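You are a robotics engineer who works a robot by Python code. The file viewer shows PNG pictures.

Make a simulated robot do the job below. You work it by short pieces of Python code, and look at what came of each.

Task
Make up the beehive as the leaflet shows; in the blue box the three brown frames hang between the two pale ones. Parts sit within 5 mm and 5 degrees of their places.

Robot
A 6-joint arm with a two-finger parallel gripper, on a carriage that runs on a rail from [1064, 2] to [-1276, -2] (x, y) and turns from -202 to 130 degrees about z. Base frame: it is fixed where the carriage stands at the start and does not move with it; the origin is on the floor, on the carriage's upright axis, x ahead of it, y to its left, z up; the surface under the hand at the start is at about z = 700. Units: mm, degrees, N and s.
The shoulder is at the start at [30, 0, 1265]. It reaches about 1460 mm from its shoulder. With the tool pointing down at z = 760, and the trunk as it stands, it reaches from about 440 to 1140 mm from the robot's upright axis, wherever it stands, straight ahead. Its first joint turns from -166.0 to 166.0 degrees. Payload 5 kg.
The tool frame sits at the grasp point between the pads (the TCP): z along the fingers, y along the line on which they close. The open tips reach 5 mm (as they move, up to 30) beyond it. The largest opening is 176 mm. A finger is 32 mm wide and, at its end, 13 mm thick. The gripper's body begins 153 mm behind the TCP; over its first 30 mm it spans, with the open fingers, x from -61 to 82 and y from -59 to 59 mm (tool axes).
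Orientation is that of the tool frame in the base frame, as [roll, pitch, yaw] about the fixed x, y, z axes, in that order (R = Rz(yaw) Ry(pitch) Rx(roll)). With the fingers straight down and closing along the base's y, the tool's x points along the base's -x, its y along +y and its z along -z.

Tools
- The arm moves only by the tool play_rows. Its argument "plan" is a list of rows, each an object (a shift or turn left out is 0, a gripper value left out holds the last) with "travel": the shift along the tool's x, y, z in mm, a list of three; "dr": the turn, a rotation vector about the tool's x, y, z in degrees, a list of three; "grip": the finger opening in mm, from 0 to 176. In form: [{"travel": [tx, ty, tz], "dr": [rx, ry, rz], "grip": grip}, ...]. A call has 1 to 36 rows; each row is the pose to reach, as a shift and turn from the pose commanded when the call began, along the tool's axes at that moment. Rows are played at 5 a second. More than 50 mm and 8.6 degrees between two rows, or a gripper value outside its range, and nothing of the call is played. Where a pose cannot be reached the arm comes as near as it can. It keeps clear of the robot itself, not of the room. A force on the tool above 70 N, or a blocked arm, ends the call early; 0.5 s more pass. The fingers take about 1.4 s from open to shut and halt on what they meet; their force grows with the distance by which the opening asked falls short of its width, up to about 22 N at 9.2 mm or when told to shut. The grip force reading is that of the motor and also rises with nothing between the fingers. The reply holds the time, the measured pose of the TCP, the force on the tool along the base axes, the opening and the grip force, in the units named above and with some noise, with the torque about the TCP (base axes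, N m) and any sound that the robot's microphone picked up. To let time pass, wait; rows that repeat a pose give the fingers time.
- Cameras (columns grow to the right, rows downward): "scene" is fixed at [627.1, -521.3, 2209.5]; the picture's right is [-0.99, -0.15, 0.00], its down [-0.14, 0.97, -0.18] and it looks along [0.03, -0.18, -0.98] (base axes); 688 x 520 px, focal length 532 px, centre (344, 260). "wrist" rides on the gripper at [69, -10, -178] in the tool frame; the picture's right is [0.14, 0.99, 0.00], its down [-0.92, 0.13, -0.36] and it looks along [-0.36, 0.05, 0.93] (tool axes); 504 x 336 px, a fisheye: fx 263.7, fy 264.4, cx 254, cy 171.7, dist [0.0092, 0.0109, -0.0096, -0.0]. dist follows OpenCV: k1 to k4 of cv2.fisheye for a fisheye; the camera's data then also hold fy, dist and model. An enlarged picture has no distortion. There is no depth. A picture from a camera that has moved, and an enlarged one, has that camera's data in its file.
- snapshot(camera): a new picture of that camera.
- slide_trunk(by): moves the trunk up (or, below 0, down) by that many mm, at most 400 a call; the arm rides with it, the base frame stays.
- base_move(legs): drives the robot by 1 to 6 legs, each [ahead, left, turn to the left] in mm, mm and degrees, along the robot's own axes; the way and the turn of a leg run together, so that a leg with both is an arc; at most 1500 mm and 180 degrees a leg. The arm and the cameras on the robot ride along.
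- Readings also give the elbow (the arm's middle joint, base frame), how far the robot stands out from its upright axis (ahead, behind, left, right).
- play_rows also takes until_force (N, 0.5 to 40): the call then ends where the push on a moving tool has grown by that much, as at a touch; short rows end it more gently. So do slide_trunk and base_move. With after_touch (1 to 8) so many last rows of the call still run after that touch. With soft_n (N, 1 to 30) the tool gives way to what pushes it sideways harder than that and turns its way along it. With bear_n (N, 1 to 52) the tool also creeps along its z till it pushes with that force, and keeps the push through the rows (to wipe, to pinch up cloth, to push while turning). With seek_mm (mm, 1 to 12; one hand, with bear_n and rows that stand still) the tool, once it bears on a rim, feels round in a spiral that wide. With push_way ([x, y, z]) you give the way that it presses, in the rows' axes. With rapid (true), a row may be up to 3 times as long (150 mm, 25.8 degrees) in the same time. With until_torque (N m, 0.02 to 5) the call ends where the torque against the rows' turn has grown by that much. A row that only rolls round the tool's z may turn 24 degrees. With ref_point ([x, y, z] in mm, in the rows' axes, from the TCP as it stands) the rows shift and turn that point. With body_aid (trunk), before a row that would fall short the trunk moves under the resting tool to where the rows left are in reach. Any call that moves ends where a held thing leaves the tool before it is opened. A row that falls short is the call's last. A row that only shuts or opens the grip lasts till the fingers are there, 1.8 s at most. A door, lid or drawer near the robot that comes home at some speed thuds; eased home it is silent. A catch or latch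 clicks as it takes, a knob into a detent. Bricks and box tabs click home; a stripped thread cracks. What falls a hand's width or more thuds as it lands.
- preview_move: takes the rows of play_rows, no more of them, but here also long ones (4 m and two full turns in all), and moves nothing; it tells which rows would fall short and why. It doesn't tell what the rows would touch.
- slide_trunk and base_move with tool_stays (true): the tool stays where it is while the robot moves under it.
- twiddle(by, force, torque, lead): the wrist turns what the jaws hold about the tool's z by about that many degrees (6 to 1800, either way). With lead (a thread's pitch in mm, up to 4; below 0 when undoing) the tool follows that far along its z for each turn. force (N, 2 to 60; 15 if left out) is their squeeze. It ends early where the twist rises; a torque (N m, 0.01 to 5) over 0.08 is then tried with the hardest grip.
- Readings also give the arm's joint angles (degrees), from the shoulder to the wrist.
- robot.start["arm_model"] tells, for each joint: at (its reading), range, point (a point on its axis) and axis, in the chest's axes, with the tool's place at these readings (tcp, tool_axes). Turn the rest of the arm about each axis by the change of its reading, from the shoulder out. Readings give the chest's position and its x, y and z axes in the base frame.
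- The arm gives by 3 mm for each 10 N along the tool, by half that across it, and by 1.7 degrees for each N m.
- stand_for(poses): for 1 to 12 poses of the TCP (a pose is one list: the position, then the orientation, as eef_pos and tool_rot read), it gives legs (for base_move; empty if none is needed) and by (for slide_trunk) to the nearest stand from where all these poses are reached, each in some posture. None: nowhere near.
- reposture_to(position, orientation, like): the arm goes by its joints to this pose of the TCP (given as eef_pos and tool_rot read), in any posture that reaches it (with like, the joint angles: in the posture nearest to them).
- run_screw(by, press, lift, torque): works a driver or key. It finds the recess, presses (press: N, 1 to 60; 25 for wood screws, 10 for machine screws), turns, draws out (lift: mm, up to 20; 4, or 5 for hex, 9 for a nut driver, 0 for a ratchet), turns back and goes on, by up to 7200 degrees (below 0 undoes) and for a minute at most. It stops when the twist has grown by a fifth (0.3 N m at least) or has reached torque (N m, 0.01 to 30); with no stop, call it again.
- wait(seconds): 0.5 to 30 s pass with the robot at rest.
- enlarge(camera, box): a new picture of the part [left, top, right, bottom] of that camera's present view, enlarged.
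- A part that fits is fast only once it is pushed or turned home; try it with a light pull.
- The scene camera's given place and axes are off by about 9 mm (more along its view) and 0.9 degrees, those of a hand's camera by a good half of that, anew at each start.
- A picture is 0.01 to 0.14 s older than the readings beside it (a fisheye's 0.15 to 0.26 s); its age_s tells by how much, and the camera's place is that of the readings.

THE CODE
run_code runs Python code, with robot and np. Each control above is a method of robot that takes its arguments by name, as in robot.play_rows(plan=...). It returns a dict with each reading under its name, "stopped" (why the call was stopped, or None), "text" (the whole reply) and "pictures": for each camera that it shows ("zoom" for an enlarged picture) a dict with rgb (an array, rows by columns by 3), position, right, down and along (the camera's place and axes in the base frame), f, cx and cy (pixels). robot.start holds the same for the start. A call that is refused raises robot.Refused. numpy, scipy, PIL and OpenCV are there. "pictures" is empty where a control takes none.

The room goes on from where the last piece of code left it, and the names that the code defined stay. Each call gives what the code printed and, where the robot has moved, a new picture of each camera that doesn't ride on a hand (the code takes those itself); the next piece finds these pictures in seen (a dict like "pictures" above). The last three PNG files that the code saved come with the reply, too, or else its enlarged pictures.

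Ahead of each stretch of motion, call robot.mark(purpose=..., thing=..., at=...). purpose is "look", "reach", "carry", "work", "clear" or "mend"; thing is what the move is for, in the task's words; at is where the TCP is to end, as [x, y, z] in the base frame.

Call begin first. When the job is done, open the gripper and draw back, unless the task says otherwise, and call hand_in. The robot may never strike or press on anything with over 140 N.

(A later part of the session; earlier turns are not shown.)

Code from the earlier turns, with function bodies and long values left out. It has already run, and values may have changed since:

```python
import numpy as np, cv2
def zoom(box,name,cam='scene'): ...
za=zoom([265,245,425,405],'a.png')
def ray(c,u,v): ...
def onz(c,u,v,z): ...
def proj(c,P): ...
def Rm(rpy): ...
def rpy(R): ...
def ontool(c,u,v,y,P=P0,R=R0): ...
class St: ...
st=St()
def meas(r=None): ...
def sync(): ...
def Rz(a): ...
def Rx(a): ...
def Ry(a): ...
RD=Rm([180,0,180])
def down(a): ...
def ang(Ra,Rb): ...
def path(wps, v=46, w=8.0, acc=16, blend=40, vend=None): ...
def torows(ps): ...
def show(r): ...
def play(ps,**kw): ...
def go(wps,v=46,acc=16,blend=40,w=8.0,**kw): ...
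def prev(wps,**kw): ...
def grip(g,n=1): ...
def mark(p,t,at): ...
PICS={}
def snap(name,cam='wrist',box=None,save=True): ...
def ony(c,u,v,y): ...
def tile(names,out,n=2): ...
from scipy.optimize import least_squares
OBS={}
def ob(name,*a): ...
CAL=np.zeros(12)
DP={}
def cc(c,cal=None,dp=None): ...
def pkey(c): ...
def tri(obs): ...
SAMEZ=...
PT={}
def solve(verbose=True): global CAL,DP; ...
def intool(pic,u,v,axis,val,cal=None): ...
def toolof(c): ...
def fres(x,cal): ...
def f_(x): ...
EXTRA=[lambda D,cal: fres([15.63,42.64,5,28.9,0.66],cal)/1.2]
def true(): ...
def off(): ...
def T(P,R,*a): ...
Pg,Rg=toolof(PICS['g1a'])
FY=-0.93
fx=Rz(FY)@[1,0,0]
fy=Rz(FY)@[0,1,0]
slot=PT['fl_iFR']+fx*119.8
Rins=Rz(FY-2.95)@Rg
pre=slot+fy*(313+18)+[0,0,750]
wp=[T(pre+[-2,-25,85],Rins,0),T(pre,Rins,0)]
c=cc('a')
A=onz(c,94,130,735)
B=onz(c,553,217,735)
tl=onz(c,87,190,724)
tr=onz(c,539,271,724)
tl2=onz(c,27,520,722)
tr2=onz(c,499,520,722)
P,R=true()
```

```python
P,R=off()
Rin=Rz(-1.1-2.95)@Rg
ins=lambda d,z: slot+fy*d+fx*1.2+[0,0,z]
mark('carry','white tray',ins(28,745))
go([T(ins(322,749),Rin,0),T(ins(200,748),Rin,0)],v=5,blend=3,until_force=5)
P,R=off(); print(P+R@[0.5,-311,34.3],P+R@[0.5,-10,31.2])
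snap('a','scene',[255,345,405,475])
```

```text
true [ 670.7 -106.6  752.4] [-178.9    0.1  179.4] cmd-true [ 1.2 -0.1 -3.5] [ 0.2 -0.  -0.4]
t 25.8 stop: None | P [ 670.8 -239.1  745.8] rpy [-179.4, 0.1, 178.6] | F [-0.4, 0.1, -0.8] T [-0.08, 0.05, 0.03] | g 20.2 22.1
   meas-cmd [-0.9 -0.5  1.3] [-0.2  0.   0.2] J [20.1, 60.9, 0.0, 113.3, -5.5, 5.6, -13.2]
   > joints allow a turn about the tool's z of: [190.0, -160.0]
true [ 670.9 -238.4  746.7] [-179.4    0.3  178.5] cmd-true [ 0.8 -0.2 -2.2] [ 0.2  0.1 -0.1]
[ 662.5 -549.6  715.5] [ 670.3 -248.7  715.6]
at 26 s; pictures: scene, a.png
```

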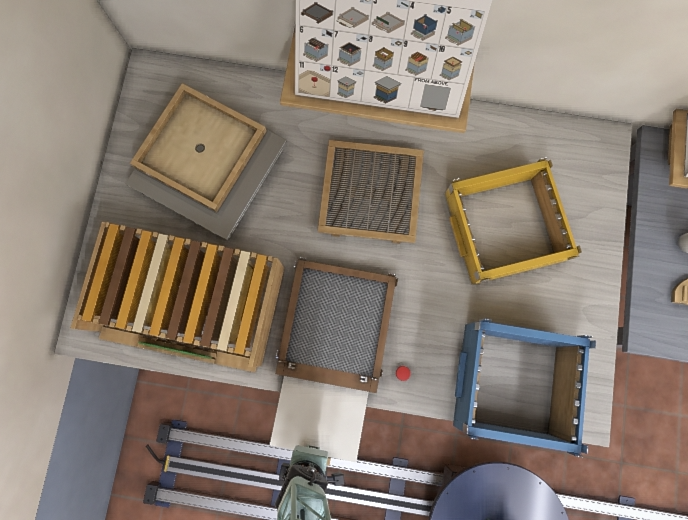

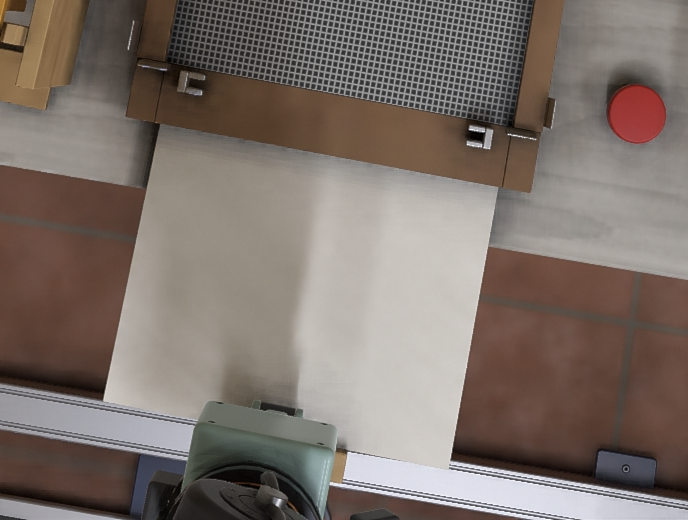

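```python
Rin=Rz(-1.0-2.95)@Rg
go([T(ins(110,747.3),Rin,0),T(ins(29,748),Rin,0)],v=5,blend=3,until_force=5)
P,R=off(); print(P+R@[0.5,-311,34.3],P+R@[0.5,-10,31.2])
snap('g5w'); snap('g5a',box=[150,60,300,220])
```

```text
t 33.5 stop: stopped in row 35: the force on the tool changed by as much as was asked; the commanded pose now lies on the row's line, as far along as the tool got | P [ 668.1 -407.9  746.2] rpy [-179.8, 0.1, 179.1] | F [-0.5, 0.4, -2.3] T [0.27, 0.01, -0.03] | g 20.2 21.6
   meas-cmd [  -3.6 -169.3    1.7] [0.1 0.  0.7] J [32.4, 62.5, 0.0, 103.3, -0.3, 14.0, -31.2]
   > joints allow a turn about the tool's z of: [200.0, -140.0]
   > stopped in row 35: the force on the tool changed by as much as was asked; the commanded pose now lies on the row's line, as far along as the tool got
true [ 667.7 -406.4  747.2] [-179.8    0.1  178.9] cmd-true [ 0.4 -1.5 -1. ] [-0.   0.1  0.2]
[ 661.4 -717.4  713.9] [ 667.1 -416.5  716.1]
at 34 s; pictures: scene, g5w.png, g5a.png
```

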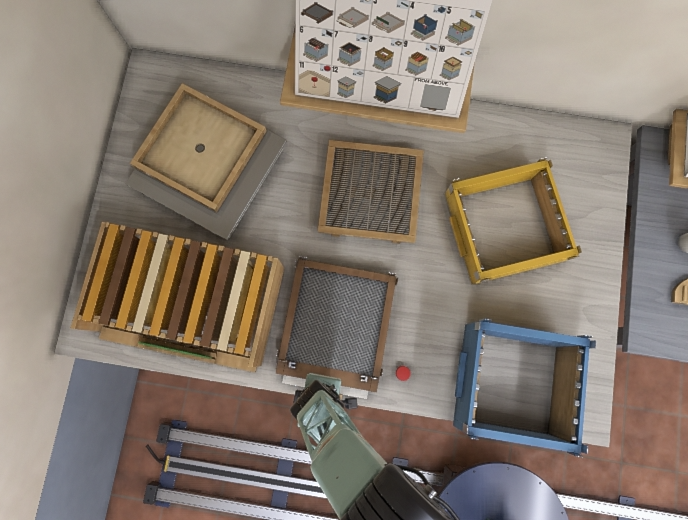

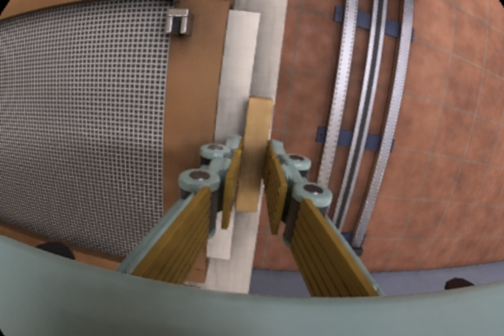

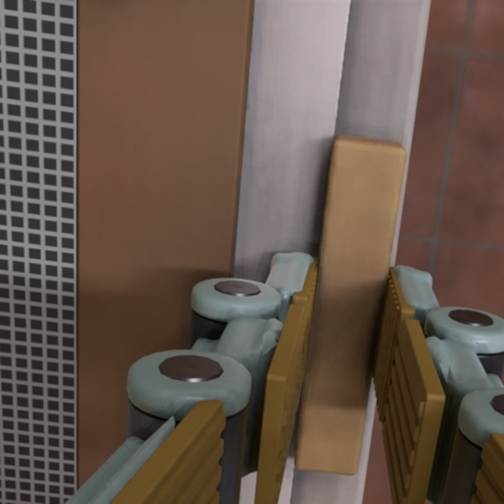

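```python
mark('clear','white tray',ins(62,744))
grip(28)
off()
go([T(ins(32,768),down(FY),28),T(ins(64,768),down(FY),8),T(ins(64,745),down(FY),3)],v=18,acc=8,blend=10)
off()
mark('work','white tray, push home',ins(33,745))
go([T(ins(31,745),down(FY),3)],v=3,until_force=4)
P,R=off()
snap('g6w'); snap('g6a',box=[200,0,290,90]); snap('g6b',box=[170,210,260,300])
```

```text
t 34.2 stop: None | P [ 669.2 -405.1  746.3] rpy [-179.8, 0.1, 179.1] | F [-0.3, 1.8, -1.5] T [0.08, 0.01, -0.02] | g 27.2 0.1
   meas-cmd [1.1 2.8 0.1] [0. 0. 0.] J [32.4, 62.5, 0.0, 103.3, -0.2, 14.0, -31.2]
   > mean force: [-0.05, 1.22, -0.41]
   > joints allow a turn about the tool's z of: [200.0, -140.0]
true [ 667.9 -405.8  747.4] [-179.8    0.1  178.9] cmd-true [ 0.2 -2.1 -1.2] [-0.1  0.   0.1]
t 35.9 stop: None | P [ 669.1 -374.6  744.9] rpy [-179.9, -0.2, 179.0] | F [-0.4, 0.0, 0.2] T [0.0, -0.02, 0.0] | g 0.2 15.8
   meas-cmd [0.7 2.  1.1] [-0.1  0.2 -0.2] J [30.4, 62.4, 0.0, 105.1, -0.2, 12.7, -29.1]
   > joints allow a turn about the tool's z of: [200.0, -140.0]
true [ 669.4 -374.5  744. ] [-179.9   -0.2  178.9] cmd-true [-1.  -2.1 -0.3] [-0.  -0.2  0.3]
t 38.9 stop: stopped in row 12: the force on the tool changed by as much as was asked; the commanded pose now lies on the row's line, as far along as the tool got | P [ 666.6 -407.   744.6] rpy [180.0, -0.1, 179.0] | F [0.5, -0.2, -0.1] T [-0.01, 0.02, 0.0] | g 0.2 16.1
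   meas-cmd [ -1.8 -30.4   0.8] [ 0.1  0.1 -0.2] J [32.5, 62.7, 0.0, 103.2, 0.0, 14.3, -31.5]
   > joints allow a turn about the tool's z of: [200.0, -140.0]
   > stopped in row 12: the force on the tool changed by as much as was asked; the commanded pose now lies on the row's line, as far along as the tool got
true [ 666.9 -405.4  745.9] [179.9  -0.2 178.9] cmd-true [-0.3 -1.6 -1.3] [-0.1 -0.1  0.1]
at 39 s; pictures: scene, g6w.png, g6a.png, g6b.png
```

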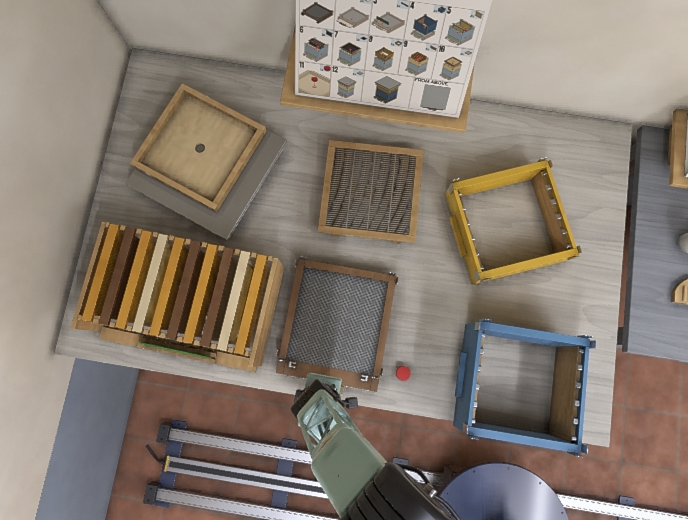

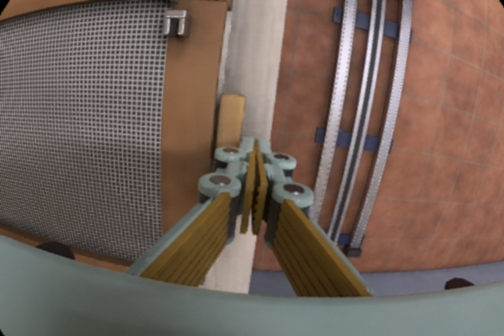

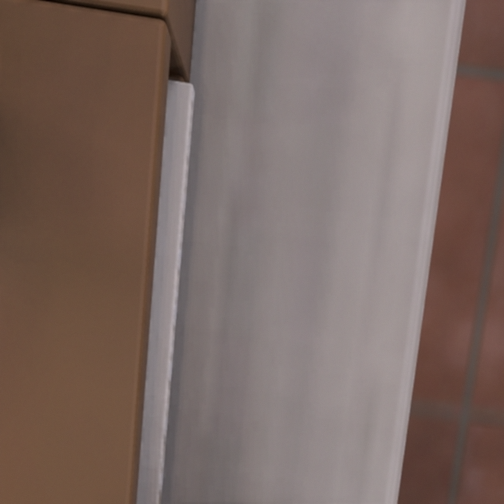

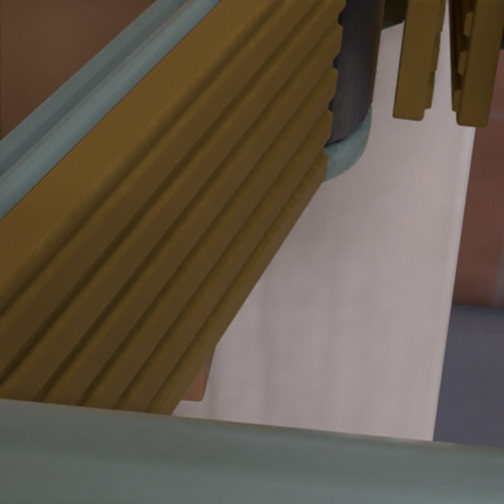

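```python
c=cc('g6a')
print(onz(c,194,83,715.5),onz(c,168,19,735),onz(c,162,500,715.5),onz(c,137,500,735))
c=snap('za3','scene',[265,245,425,405]); 
g1=cv2.cvtColor(za['rgb'],cv2.COLOR_RGB2GRAY).astype(np.float32)[20:250,150:540]; g2=cv2.cvtColor(c['rgb'],cv2.COLOR_RGB2GRAY).astype(np.float32)[20:250,150:540]
print(cv2.phaseCorrelate(g1,g2))
snap('g6c',box=[195,80,285,170]); snap('ex1','scene',[305,128,435,252])
```

```text
[ 548.1 -435.2  715.5] [ 545.3 -437.6  735. ] [ 613.3 -435.8  715.5] [ 612.5 -438.   735. ]
((0.3755915726192143, -3.7204693200267798), 0.31592131276925406)
at 39 s; pictures: za3.png, g6c.png, ex1.png
```

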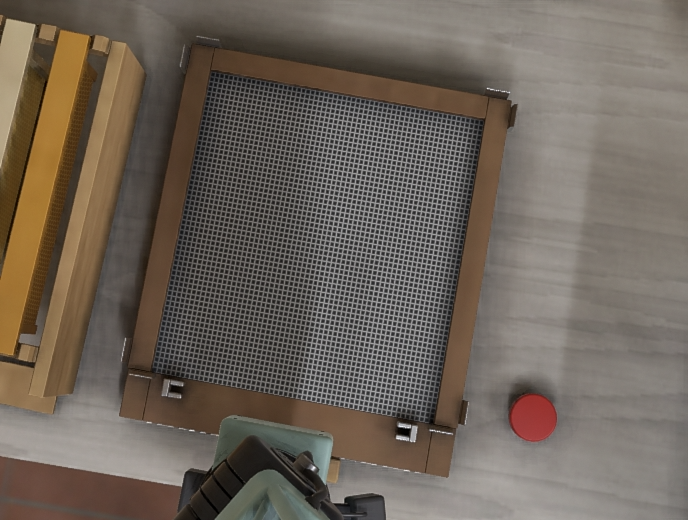

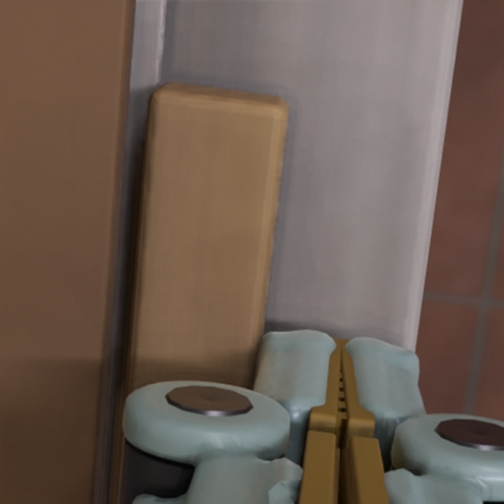

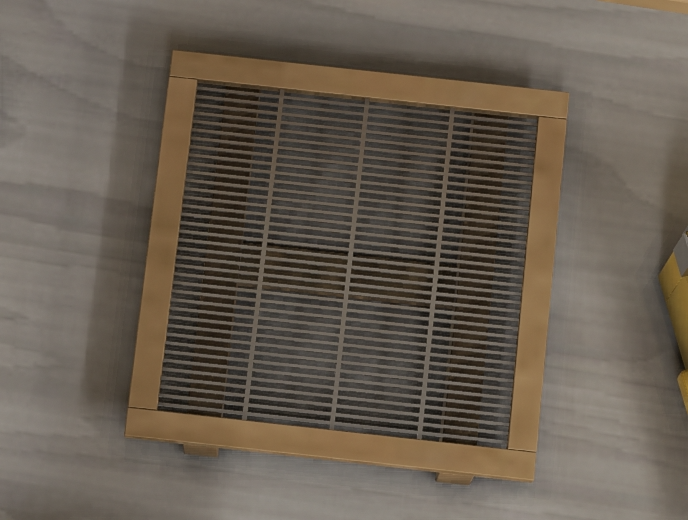

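```python
print('floor corner at 26 s',onz(cc('a'),531,192,735),'start',onz(cc('za'),447,481,735),onz(cc('za'),119,419,735),'now',onz(cc('za3'),448,477,735),onz(cc('za3'),120,415,735))
snap('lf','scene',[410,75,460,113])
snap('gs','scene',[130,320,225,372])
c=cc('gs')
snap('g6r',box=[60,200,220,300])
```

```text
floor corner at 26 s [ 526.5 -436.9  735. ] start [ 526.7 -436.9  735. ] [ 805.2 -442.1  735. ] now [ 526.3 -440.2  735. ] [ 805.  -445.5  735. ]
at 39 s; pictures: lf.png, gs.png, g6r.png
```

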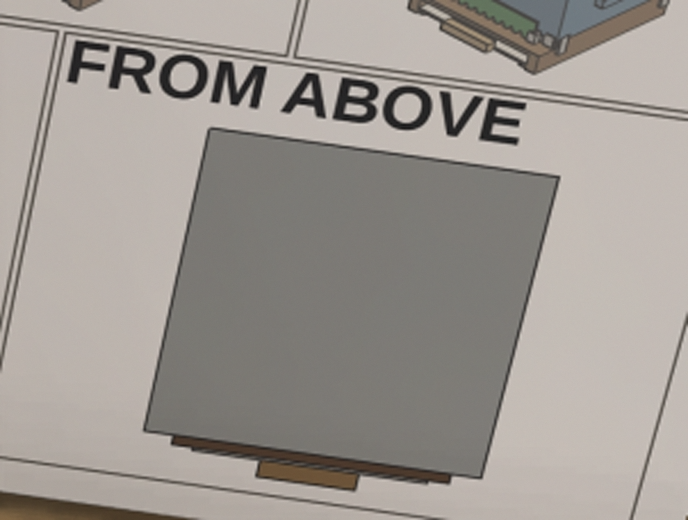

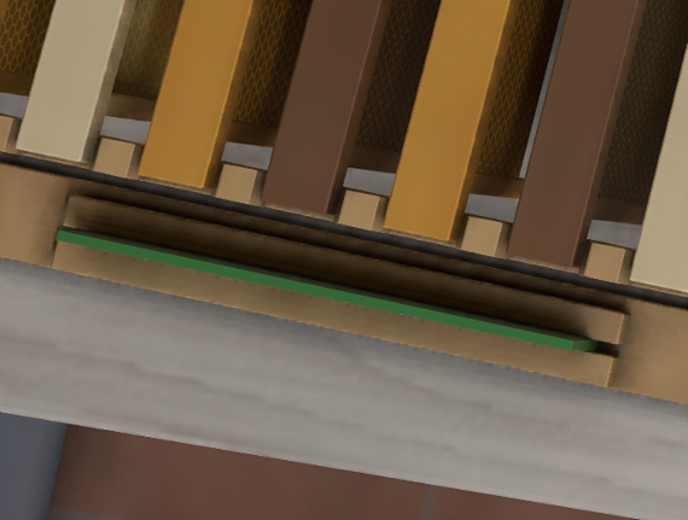

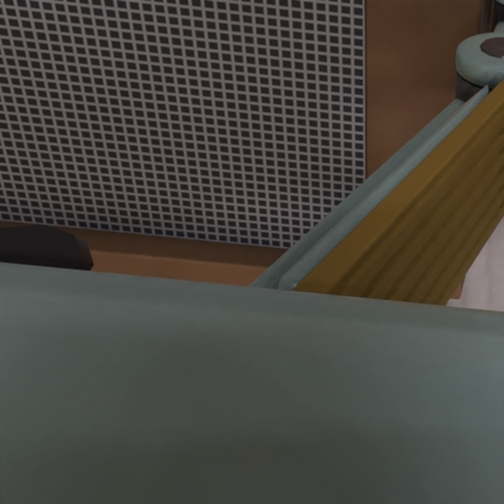

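```python
mark('clear','white tray',[685,-370,900])
go([([668,-385,765],None,10),([685,-370,900],down(0),30)],v=40,blend=20)
mark('reach','green entrance strip',[1085,-370,900])
r=robot.base_move(legs=[[400,0,0]]); st.r=r; sync(); show(r); print(r['robot x, y, heading'])
r=robot.slide_trunk(by=-200,tool_stays=True); st.r=r; sync(); show(r); print(r['chest position'],r['trunk travel left (down, up)'])
off()
snap('r1')
```

```text
t 41.0 stop: None | P [ 685.2 -368.3  902. ] rpy [-179.8, 0.4, -179.6] | F [-0.4, 0.2, 0.7] T [0.03, 0.02, -0.04] | g 32.6 0.7
   meas-cmd [0.2 1.7 2. ] [-0.2 -0.4  0.4] J [29.3, 49.8, 0.0, 107.3, 0.0, 22.6, -29.6]
   > joints allow a turn about the tool's z of: [200.0, -140.0]
t 43.7 stop: None | P [1085.1 -367.8  901.3] rpy [-179.8, 0.4, -179.6] | F [-0.7, 0.5, 0.3] T [0.0, -0.01, 0.01] | g 29.9 0.1
   meas-cmd [0. 0. 0.] [0. 0. 0.] J [29.3, 49.8, 0.0, 107.3, -0.1, 22.6, -29.5]
[401.6, 0.7, -0.1]
t 47.4 stop: None | P [1085.8 -367.7  901.3] rpy [-179.8, 0.4, -179.6] | F [-0.2, 0.0, -0.2] T [-0.01, 0.0, 0.05] | g 29.6 0.0
   meas-cmd [0. 0. 0.] [0. 0. 0.] J [29.4, 35.6, 0.0, 104.8, 0.0, 39.2, -29.7]
[402.2, 1.9, 1067.5] [-32.0, 318.0]
true [1086.5 -367.4  902. ] [-179.8    0.4 -179.8] cmd-true [-0.7 -0.3 -0.7] [-0.   0.   0.2]
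at 47 s; pictures: scene, r1.png
```

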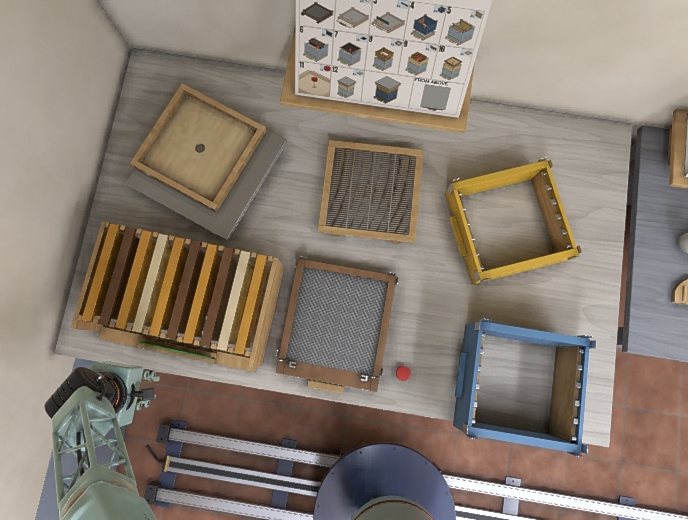

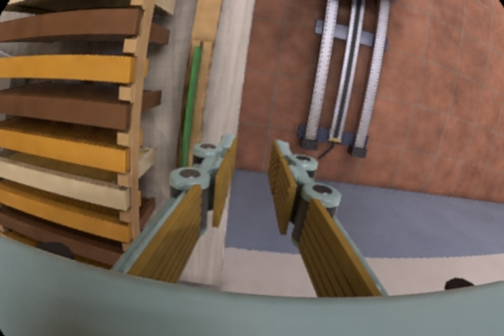

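```python
snap('r1a',box=[165,25,235,95]); snap('r1b',box=[160,120,240,230],save=False); snap('r1c',box=[100,0,180,130],save=False); snap('r1d',box=[95,120,175,250],save=False); snap('r1e',box=[160,130,220,190],save=False)
tile(['r1b','r1c','r1d','r1e'],'b.png')
snap('rk1','scene',[180,295,285,375],save=False); snap('rk2','scene',[70,280,175,360],save=False); snap('rk3','scene',[190,230,295,310],save=False); snap('rk4','scene',[90,210,195,290],save=False)
tile(['rk2','rk1','rk4','rk3'],'c.png')
```

```text
at 47 s; pictures: r1a.png, b.png, c.png
```

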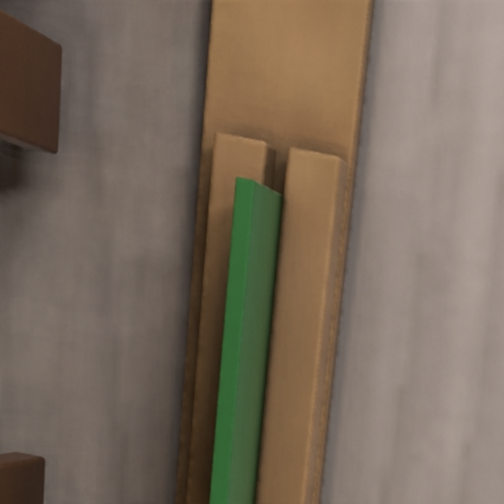

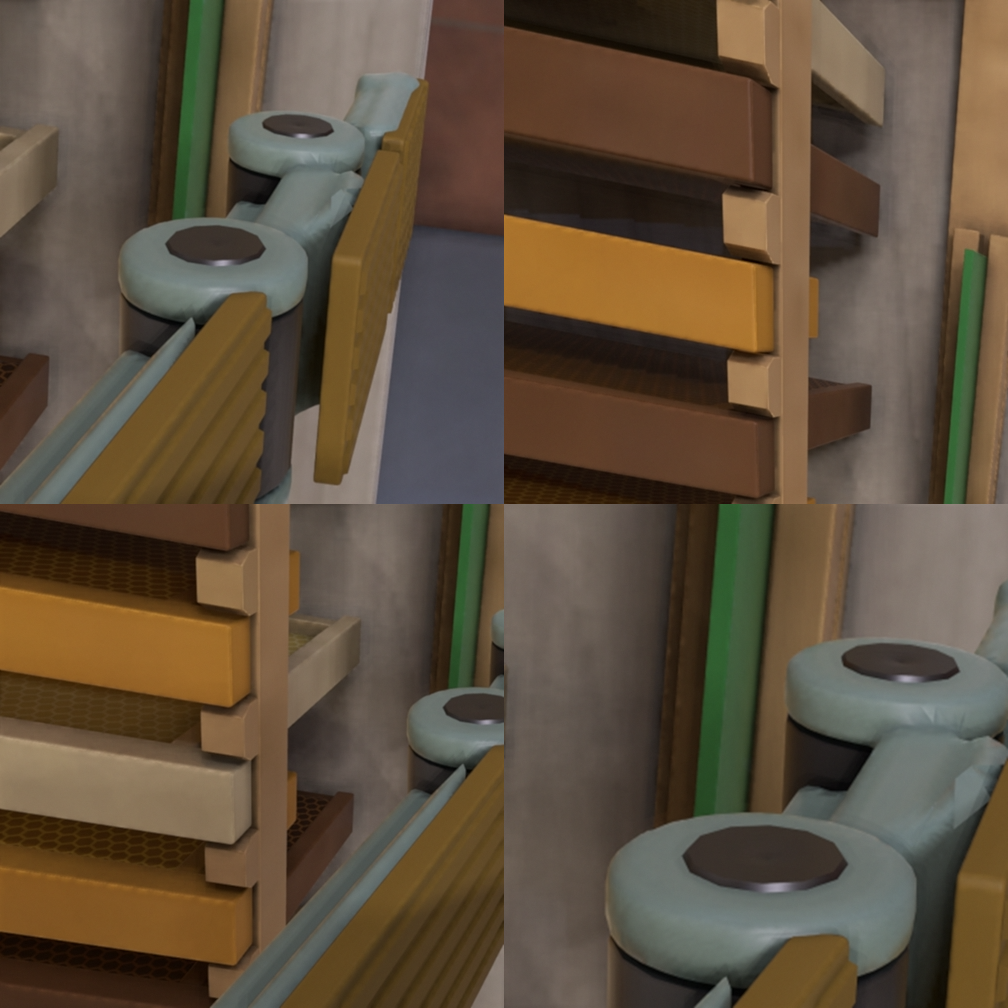

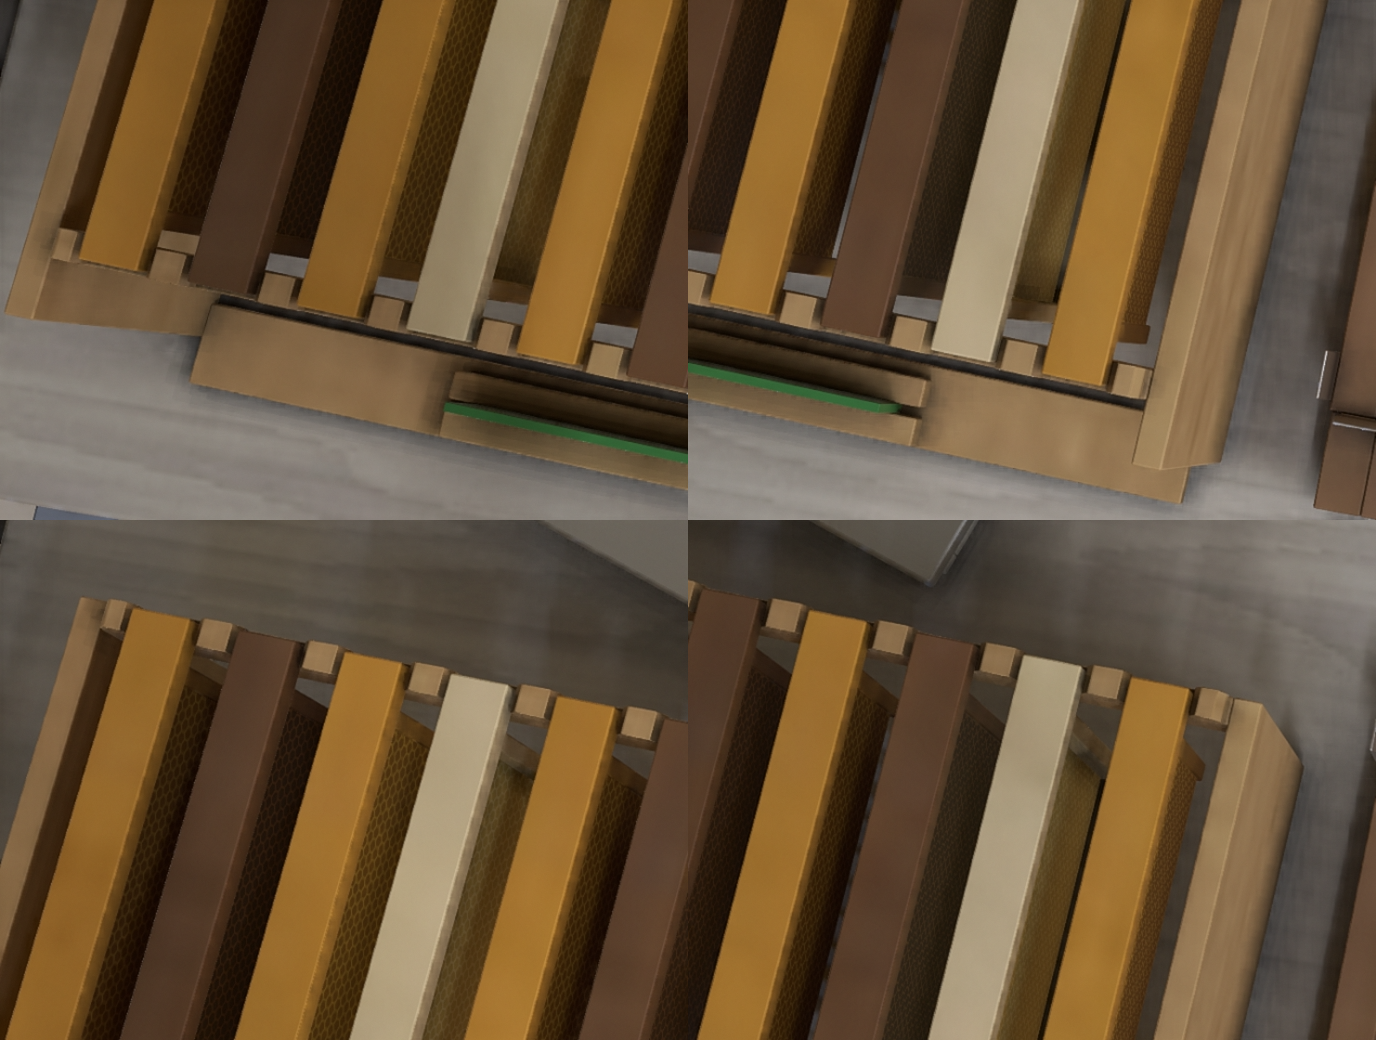

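```python
import inspect
ob('r3a',('r1c',246,79),('rk1',193,339)); ob('r3b',('r1c',248,183),('rk1',135,329)); ob('r4a',('r1c',252,264),('rk1',83,316)); ob('r4b',('r1c',254,352),('rk1',23,305))
ob('r6a',('r1d',234,117),('rk2',579,366)); ob('r6b',('r1d',236,202),('rk2',517,354)); ob('r7a',('r1d',238,288),('rk2',469,341)); ob('r7b',('r1d',238,340),('rk2',407,329)); ob('r8a',('r1d',238,403),('rk2',360,317)); ob('r8b',('r1d',238,459),('rk2',297,305))
ob('s_b',('r1a',236,178),('gs',575,340)); ob('s_f',('r1a',254,180),('gs',572,350))
ob('sh1',('r1a',217,133),('gs',623,313)); ob('sh2',('r1a',266,140),('gs',619,342)); ob('sh3',('r1a',290,148),('gs',614,358)); ob('sh4',('r1a',340,155),('gs',609,387))
SAMEZ+= [['r3a','r3b','r4a','r4b','r6a','r6b','r7a','r7b','r8a','r8b'],['sh1','sh2','sh3','sh4'],['s_b','s_f']]
for n in OBS:
    if n[0] in 'rs': print(n,tri(OBS[n]))
def solve(verbose=True):
    global CAL,DP
    names=[n for n in OBS if len({pkey(PICS[o[0]]) for o in OBS[n]})>1]
    pics=sorted({o[0] for n in names for o in OBS[n]}); keys=sorted({pkey(PICS[p]) for p in pics if PICS[p]['cam']=='wrist'})
    x0=np.concatenate([CAL,np.zeros(6*len(keys))]+[tri(OBS[n]) for n in names]); o0=12+6*len(keys)
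    byp={p:np.array([(i,o[1],o[2]) for i,n in enumerate(names) for o in OBS[n] if o[0]==p],float) for p in pics}
    def res(x,det=False):
        X=x[o0:].reshape(-1,3); out=[];dd=[]
        for p in pics:
            c=PICS[p]; dp=None
            if c['cam']=='wrist': j=keys.index(pkey(c)); dp=x[12+6*j:18+6*j]
            q=byp[p]; e=proj(cc(c,x[:12],dp),X[q[:,0].astype(int)])-q[:,1:]
            out.append(e.ravel()/1.4)
            if det: dd+=[(names[int(i)],p,ee) for i,ee in zip(q[:,0],e)]
        out.append(x[:12]/np.array([6,6,10,.6,.6,.6,4,4,6,.35,.35,.35]))
        out.append((x[12:o0].reshape(-1,6)/np.array([.6,.6,.6,.13,.13,.13])).ravel())
        D=dict(zip(names,X))
        for g in SAMEZ:
            zz=np.array([D[n][2] for n in g if n in D])
            if len(zz)>1: out.append((zz-zz.mean())/0.4)
        for f in EXTRA: out.append(np.atleast_1d(f(D,x[:12])))
        return dd if det else np.concatenate(out)
    s=least_squares(res,x0,loss='soft_l1',f_scale=1.5,max_nfev=25)
    CAL=s.x[:12]; DP={k:s.x[12+6*j:18+6*j] for j,k in enumerate(keys)}
    PT.update(dict(zip(names,s.x[o0:].reshape(-1,3))))
    cov=np.linalg.inv(s.jac.T@s.jac)
    print('cost',s.cost,'CAL',np.round(CAL,2).tolist())
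    for n,p,e in res(s.x,True):
        if np.abs(e).max()>3: print('  big',n,p,e)
    if verbose:
        sd=np.sqrt(np.diag(cov))[o0:].reshape(-1,3)
        for n,d in zip(names,sd):
            if verbose is True or n.startswith(verbose): print(n,PT[n],d)
EXTRA.append(lambda D,cal:(D['tr_FR'][2]-741.0)/0.8)
solve(('r','s','fl','u'))
for k,v in DP.items(): print(np.array(k),np.round(v,2).tolist())
```

```text
r3a [ 967.2 -486.5  860.9]
r3b [ 990.8 -487.   860.8]
r4a [1011.5 -488.2  859.5]
r4b [1035.4 -488.6  860.1]
r6a [1099.9 -492.1  858. ]
r6b [1124.6 -492.6  858.7]
r7a [1146.9 -493.2  860.8]
r7b [1169.4 -494.8  858.5]
r8a [1189.  -495.5  860.5]
r8b [1213.3 -496.9  859. ]
s_b [ 990.9 -456.7  740.2]
s_f [ 990.9 -452.8  741.1]
sh1 [ 980.8 -467.9  713.9]
sh2 [ 980.4 -457.   712.9]
sh3 [ 981.2 -451.1  713.6]
sh4 [ 981.  -439.9  712.9]
cost 63.420965319241965 CAL [-4.25, -8.25, -6.85, -0.68, -0.15, -1.04, 0.86, 3.71, -7.41, 0.08, -0.03, 0.41]
  big r7a rk2 [-15.3  -0.1]
  big r8a rk2 [-4.8  0.6]
  big tr_BL1 v2e [-4.  -0.7]
fl_iBR [ 541.5 -736.7  748. ] [0.6 0.7 1. ]
fl_iBL [ 781.  -740.4  747.7] [0.9 0.7 1. ]
fl_BL [ 800.3 -759.5  747.9] [1.  0.7 1.1]
fl_FR [ 526.1 -435.7  736. ] [0.7 0.8 1.7]
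fl_iFR [ 546.1 -435.8  736. ] [0.7 0.8 1.7]
uR_out [ 559.2 -459.9  755.6] [0.6 0.7 1.1]
uL_out [ 772.3 -463.8  756. ] [0.8 0.7 1.1]
r3a [ 967.7 -486.1  863.3] [0.8 0.8 1.3]
r3b [ 991.3 -486.9  863.3] [0.8 0.9 1.3]
r4a [1011.6 -487.5  863.2] [0.8 0.8 1.3]
r4b [1035.4 -488.1  863.3] [0.9 0.9 1.3]
r6a [1098.9 -491.1  863.2] [1.1 0.9 1.3]
r6b [1123.6 -491.9  863.2] [1.2 0.9 1.3]
r7a [1149.3 -492.9  863.3] [1.5 0.9 1.3]
r7b [1168.  -494.1  863.2] [1.3 1.  1.3]
r8a [1189.2 -495.4  863.3] [1.6 1.  1.3]
r8b [1211.9 -496.5  863.2] [1.5 1.  1.3]
s_b [ 991.3 -456.3  745.4] [1.  0.8 2. ]
s_f [ 991.2 -452.5  745.5] [1.  0.8 2. ]
sh1 [ 981.  -467.5  717.9] [1.  0.9 2.1]
sh2 [ 980.8 -456.5  717.8] [1.  0.8 2.1]
sh3 [ 981.7 -450.9  717.9] [1.  0.8 2.1]
sh4 [ 981.5 -439.7  717.8] [1.  0.8 2.1]
[ 519.7 -272.1 1077.6] [-0.28, 0.25, -0.22, 0.03, 0.12, 0.09]
[ 540.  -840.5 1006.2] [-0.06, 0.45, 1.07, 0.33, -0.04, -0.02]
[ 550.7 -829.5  949.4] [0.54, -0.37, -0.28, -0.02, -0.03, -0.03]
[1016.2 -377.1 1079.5] [-0.19, -0.25, -0.1, -0.14, -0.09, -0.17]
at 47 s; pictures: none, as the robot has not moved
```

```python
for x in (16,18,20):
    print('x',x,'k1',intool('r1e',397,157,0,x),'k2',intool('r1e',261,352,0,x),'k1 out',intool('r1e',282,180,0,x-2),'k2 out',intool('r1e',102,390,0,x-2))
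print('prox outer',intool('r1b',125,355,0,14),intool('r1b',0,480,0,14),intool('r1',112,268,0,14))
print('prox pad',intool('r1b',230,294,0,15),intool('r1b',50,504,0,15),intool('r1',128,272,0,15))
print('tip 29.6',intool('r1b',428,82,0,15.6),'tip back',intool('r1b',360,76,0,14),' tip 0',intool('g6c',341,340,0,15.6),'tip20',intool('g5a',317,260,0,15.6),intool('g5a',392,270,0,15.6))
print('open: k1',intool('wa',303,142,0,18),'k2',intool('wa',142,202,0,18))
print('50: k1',intool('v2L',63,236,0,18),intool('v2R',412,275,0,18))
c=cc('r1c')
for z in (850,853): print('rail',onz(c,281,260,z),onz(c,306,260,z))
print(onz(cc('gs'),59,229,745.5),onz(cc('gs'),56,240,745.5))
snap('r1f',box=[60,200,200,300])
```

```text
x 16 k1 [ 16.  -33.5 -12. ] k2 [ 16.  -34.8 -63.3] k1 out [ 14.  -43.2 -17.4] k2 out [ 14.  -44.3 -68.4]
x 18 k1 [ 18.  -32.5 -18.6] k2 [ 18.  -33.8 -68. ] k1 out [ 16.  -41.9 -23.6] k2 out [ 16.  -43.  -72.8]
x 20 k1 [ 20.  -31.6 -25.3] k2 [ 20.  -32.8 -72.7] k1 out [ 18.  -40.7 -29.8] k2 out [ 18.  -41.7 -77.1]
prox outer [ 14.  -37.6 -88.2] [  14.   -40.7 -110.2] [  14.   -43.  -135.2]
prox pad [ 15.  -30.7 -74.1] [  15.   -35.5 -113.9] [  15.   -37.2 -136.2]
tip 29.6 [ 15.6 -15.1  28.5] tip back [ 14.  -28.5  32.7]  tip 0 [15.6  0.  26.5] tip20 [ 15.6 -10.5  25.8] [15.6 11.3 25.5]
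open: k1 [  18.  -103.3  -44.5] k2 [  18.  -105.1  -92.3]
50: k1 [ 18.  -42.4 -18.5] [ 18.   41.8 -18. ]
rail [1009.1 -485.3  850. ] [1008.1 -477.9  850. ]
rail [1009.2 -483.9  853. ] [1008.3 -476.6  853. ]
[1191.8 -464.8  745.5] [1192.  -460.6  745.5]
at 47 s; pictures: r1f.png
```

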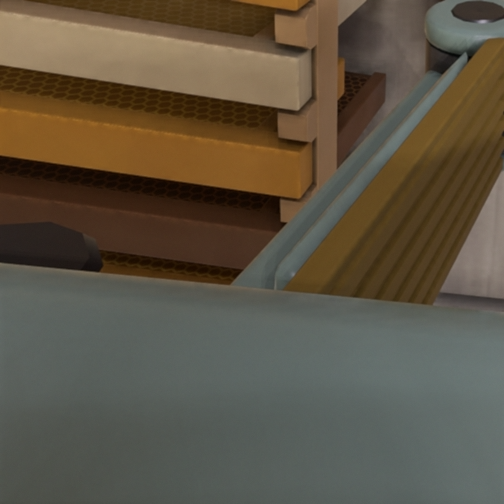

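```python
OBS['r7a']=[('r1d',238,288)]; OBS.pop('r7a')
SC=np.array([1091.5,-458.5,745.5]); SY=-2.37
Rs=Rz(SY)@Rx(-6)@RD; zt=Rs[:,2]
tipz=29
Gs=SC+[0,0,-16]-zt*tipz
off()
wp=[T(Gs-zt*135,Rs,14),T(Gs-zt*26,Rs,14)]
prev(wp)
mark('reach','green entrance strip',Gs)
go(wp,v=28,acc=9,blend=25)
off()
snap('s1'); snap('s1a',box=[205,0,305,100]); snap('s1b',box=[195,120,305,290])
```

```text
true [1086.5 -367.4  902. ] [-179.8    0.4 -179.8] cmd-true [-0.7 -0.3 -0.7] [-0.   0.   0.2]
every row is in reach
t 50.5 stop: None | P [1090.  -451.8  784.3] rpy [-174.0, 0.0, 177.6] | F [0.1, 0.2, 0.5] T [0.02, -0.03, 0.0] | g 14.5 0.1
   meas-cmd [-1.1  1.3  0.8] [ 0.  -0.  -0.2] J [32.3, 45.4, 0.0, 102.6, -10.7, 29.5, -20.8]
   > joints allow a turn about the tool's z of: [190.0, -150.0]
true [1091.  -452.   784.4] [-174.     0.   177.7] cmd-true [ 0.  -1.1 -0.8] [-0.   0.   0.1]
at 50 s; pictures: scene, s1.png, s1a.png, s1b.png
```

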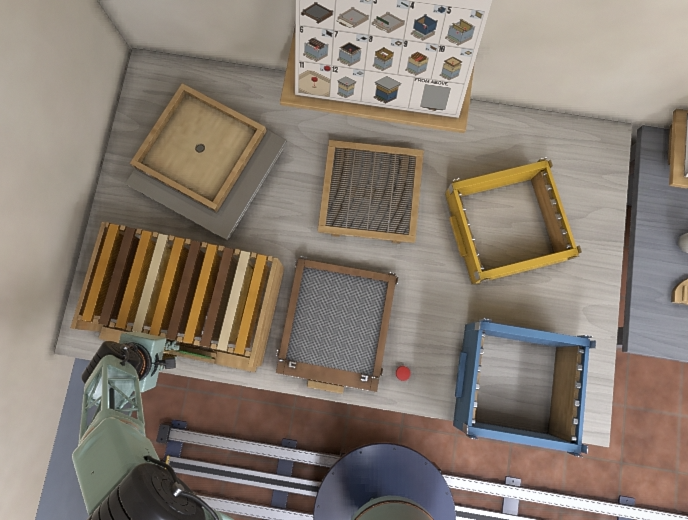

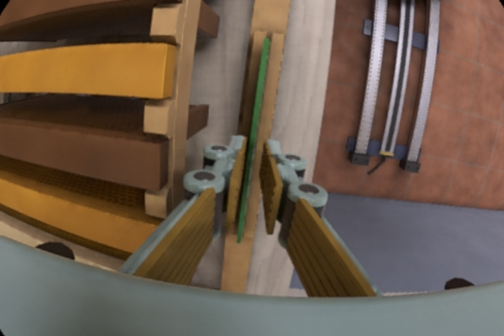

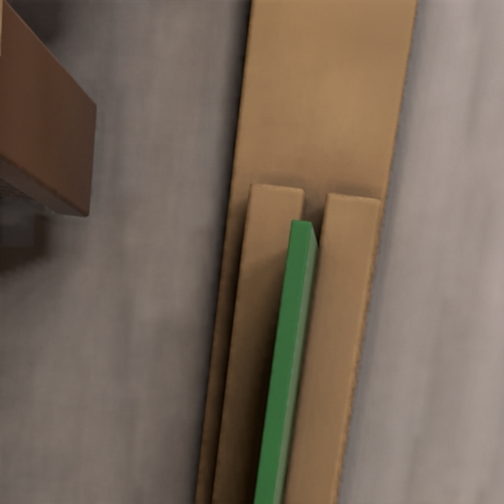

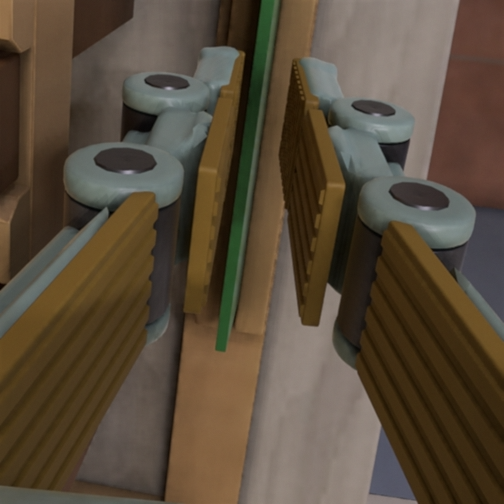

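```python
ob('s_b',('s1a',292,221)); ob('s_f',('s1a',311,222)); ob('sh1',('s1a',251,184)); ob('sh2',('s1a',303,188)); ob('sh3',('s1a',327,194)); ob('sh4',('s1a',379,199))
print(tri(OBS['s_b']),tri(OBS['s_f']),tri(OBS['sh1']))
c=cc('s1a'); e1=onz(c,301.5,221.5,745); c=cc('s1b'); e2=onz(c,220.5,350,745); print(e1,e2,(e1+e2)/2,np.degrees(np.arctan2(*(e2-e1)[1::-1])))
SC=(e1+e2)/2; SY=np.degrees(np.arctan2(*(e2-e1)[1::-1]))
Rs=Rz(SY)@Rx(-6)@RD; zt=Rs[:,2]; Gs=SC+zt*(16-tipz)
P,R=off(); print(R.T@(Gs-P))
go([T(Gs,Rs,14)],v=6,until_force=5)
if not st.r['stopped']:
    grip(0); off()
    mark('carry','green entrance strip',[666,-466,800])
    go([(st.P-zt*45,None,0)],v=8,acc=6,until_force=10)
    off(); snap('s2'); snap('s2a',box=[215,0,305,90]); snap('s2b',box=[205,195,285,275])
```

```text
[ 991.1 -456.2  745.4] [ 991.1 -452.4  746.4] [ 981.1 -467.5  719. ]
[ 990.8 -454.2  745. ] [1191.2 -462.6  745. ] [1091.  -458.4  745. ] -2.416252770027865
true [1091.  -452.   784.4] [-174.     0.   177.7] cmd-true [ 0.  -1.1 -0.8] [-0.   0.   0.1]
[-0.2 -2.2 26.8]
t 51.9 stop: None | P [1090.6 -456.6  758.8] rpy [-173.8, -0.1, 177.6] | F [-0.5, 1.3, -1.2] T [-0.14, 0.06, 0.02] | g 13.9 0.1
   meas-cmd [-0.5  1.5  1.7] [-0.2  0.1 -0.1] J [32.5, 47.4, 0.0, 102.3, -11.6, 27.7, -20.0]
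   > joints allow a turn about the tool's z of: [190.0, -150.0]
t 52.7 stop: None | P [1091.4 -454.6  757.6] rpy [-174.4, -0.1, 177.7] | F [0.1, 6.5, 0.0] T [0.33, -0.04, -0.01] | g 4.2 18.2
   meas-cmd [0.3 3.5 0.5] [ 0.4  0.1 -0. ] J [32.6, 47.5, 0.0, 102.2, -10.7, 28.0, -20.9]
   > mean force: [0.09, 3.47, 0.01]
   > joints allow a turn about the tool's z of: [190.0, -150.0]
true [1090.7 -455.7  758.1] [-174.4   -0.1  177.7] cmd-true [ 0.5 -2.4 -1. ] [-0.4 -0.1 -0. ]
t 55.1 stop: None | P [1090.1 -452.8  800.6] rpy [-173.7, -0.1, 177.7] | F [-0.4, 0.6, -0.2] T [-0.02, -0.02, -0.02] | g 4.0 17.3
   meas-cmd [-1.2  0.6 -1.3] [-0.3  0.1 -0. ] J [32.2, 44.3, 0.0, 102.3, -10.6, 30.9, -20.9]
   > joints allow a turn about the tool's z of: [190.0, -150.0]
true [1090.7 -453.   801.6] [-173.8   -0.1  177.6] cmd-true [ 0.6 -0.4  0.3] [ 0.2 -0.1  0.1]
at 55 s; pictures: scene, s2.png, s2a.png, s2b.png
```

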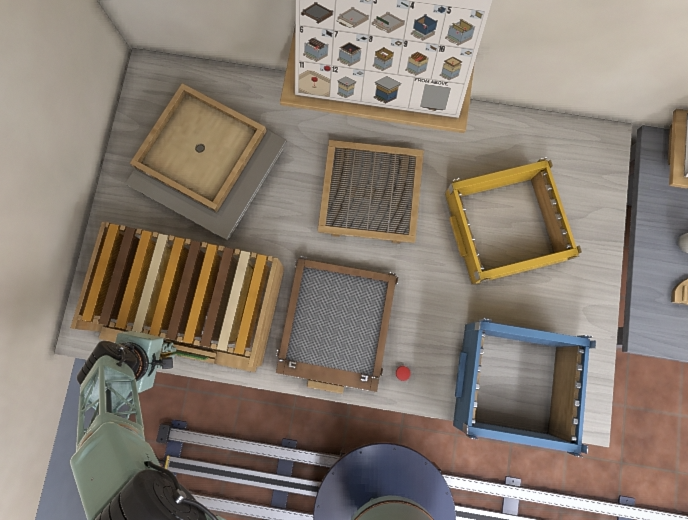

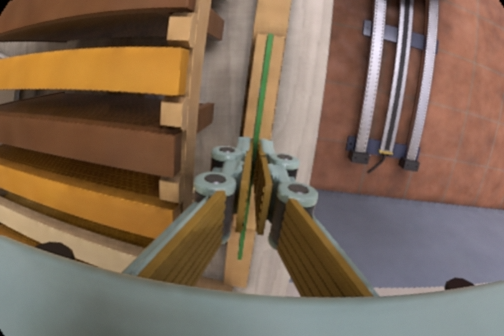

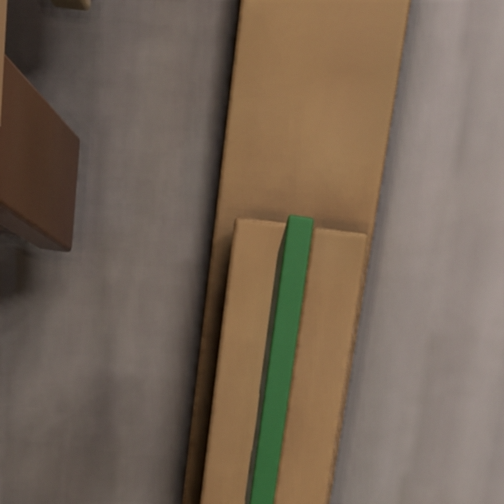

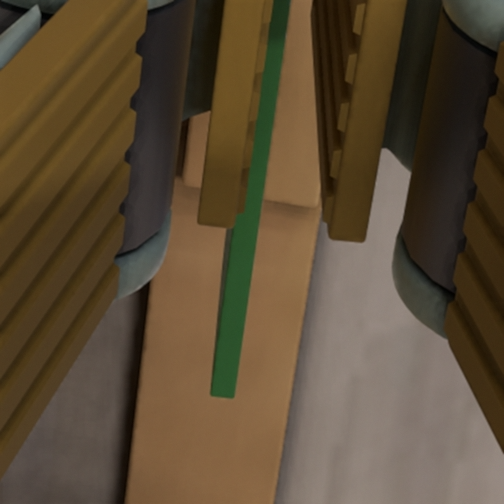

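```python
print(intool('s2a',301,216,2,13.5),intool('s2b',222,398,2,13.5),intool('s2a',289,215,1,-2),intool('s2a',313,217,1,2))
UC=np.array([665.4,-472.2,0])
off()
wp=[T([1085,-400,835],Rz(-2)@Rx(-3)@RD,0),T([760,-405,845],down(-1),0),T(UC+[0,0,826],down(-1),0)]
prev(wp)
mark('carry','green entrance strip',UC+[0,0,790])
go(wp,v=40,acc=10,blend=45)
off(); snap('s3'); snap('s3a',box=[235,5,305,75]); snap('s3b',box=[210,215,270,275])
```

```text
[100.3  -0.2  13.5] [-101.4    0.    13.5] [100.6  -2.   15.9] [101.4   2.   20. ]
true [1090.7 -453.   801.6] [-173.8   -0.1  177.6] cmd-true [ 0.6 -0.4  0.3] [ 0.2 -0.1  0.1]
every row is in reach
t 58.7 stop: None | P [ 666.  -471.9  827.9] rpy [179.9, 0.2, 178.9] | F [0.3, 0.6, -0.5] T [-0.02, 0.0, -0.04] | g 4.0 17.7
   meas-cmd [-0.   0.7  1.6] [-0.1 -0.1 -0.2] J [63.7, 30.2, 0.0, 135.1, 0.9, 14.7, -63.4]
   > joints allow a turn about the tool's z of: [230.0, -110.0]
true [ 666.2 -471.6  828.7] [179.8   0.1 178.9] cmd-true [-0.2 -1.  -2.5] [-0.1  0.   0.2]
at 59 s; pictures: scene, s3.png, s3a.png, s3b.png
```

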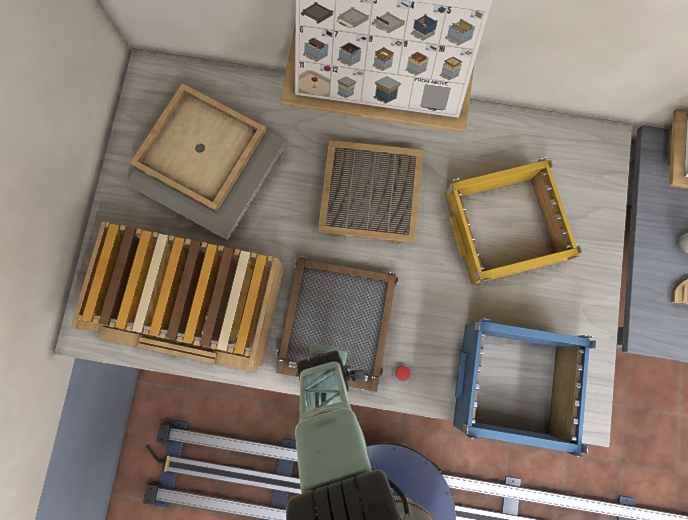

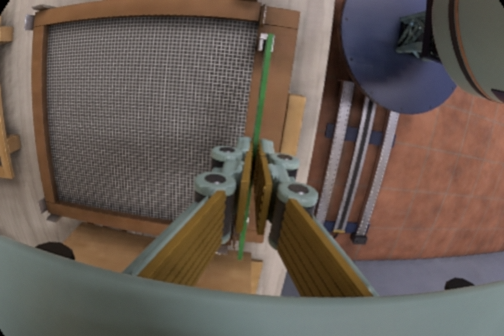

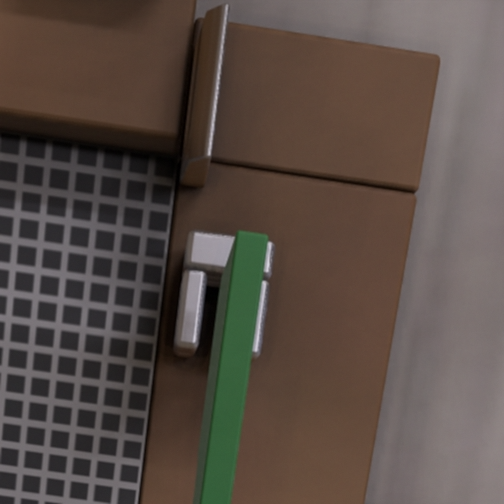

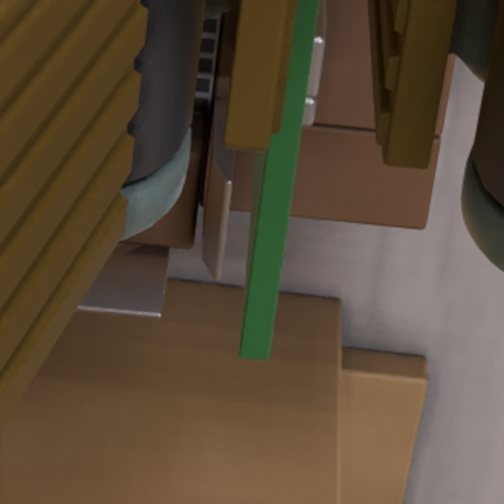

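```python
P,R=toolof(PICS['s3a'])
c=cc('s3a'); u1=onz(c,187,231,756); u2=onz(c,275,242,756); u3=onz(c,206,272,756); u4=onz(c,184,269,756); print('near',u1,u2,u3,u4)
fr=onz(c,440,54,736); print('floor corner',fr, onz(c,418,191,736))
c=cc('s3b'); u5=onz(c,316,125,756); u6=onz(c,325,38,756); fl=onz(c,426,228,736); print('far',u5,u6,'floor corner',fl, np.linalg.norm(fl-fr))
a=intool('s3a',253,233,2,13.5); b=intool('s3b',255,359,2,13.5); print(a,b); 
print('strip bottom ends',P+R@(a+[0,0,40]),P+R@(b+[0,0,40]))
print('bottom corner',intool('s3a',222,270,0,a[0]),intool('s3a',222,270,1,a[1]-2))
```

```text
near [ 557.8 -477.   756. ] [ 557.7 -462.8  756. ] [ 563.2 -473.2  756. ] [ 563.1 -476.8  756. ]
floor corner [ 524.6 -438.4  736. ] [ 544.4 -438.5  736. ]
far [ 770.5 -465.7  756. ] [ 754.2 -466.   756. ] floor corner [ 803.3 -442.8  736. ] 278.71909819727125
[100.2   0.   13.5] [-101.4    0.3   13.5]
strip bottom ends [ 566.2 -469.4  775. ] [ 767.7 -473.1  775.5]
bottom corner [100.2  -2.2  46.2] [101.1  -2.   53.2]
at 59 s; pictures: none, as the robot has not moved
```

```python
R1=Rz(0.2)@st.R; Pb=st.P+[-2.6,-0.1,0]
go([(Pb+[0,0,-14],R1,0),(Pb+[0,0,-48],R1,0)],v=4,blend=4,until_force=3)
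off(); snap('s4a',box=[235,0,305,70]); snap('s4b',box=[210,215,270,275])
```

```text
t 60.6 stop: stopped in row 7: the force on the tool changed by as much as was asked; the commanded pose now lies on the row's line, as far along as the tool got | P [ 661.8 -470.6  807.3] rpy [179.9, 0.1, 178.9] | F [-0.2, 0.8, 0.5] T [-0.03, 0.0, 0.0] | g 4.0 17.8
   meas-cmd [ -4.2   2.  -19. ] [-0.1  0.  -0.2] J [64.0, 32.3, 0.0, 135.8, 0.9, 11.9, -63.8]
   > joints allow a turn about the tool's z of: [230.0, -110.0]
   > stopped in row 7: the force on the tool changed by as much as was asked; the commanded pose now lies on the row's line, as far along as the tool got
true [ 662.1 -471.2  808.2] [179.9   0.2 178.9] cmd-true [-0.3  0.6 -0.9] [-0.   0.1 -0. ]
at 61 s; pictures: scene, s4a.png, s4b.png
```

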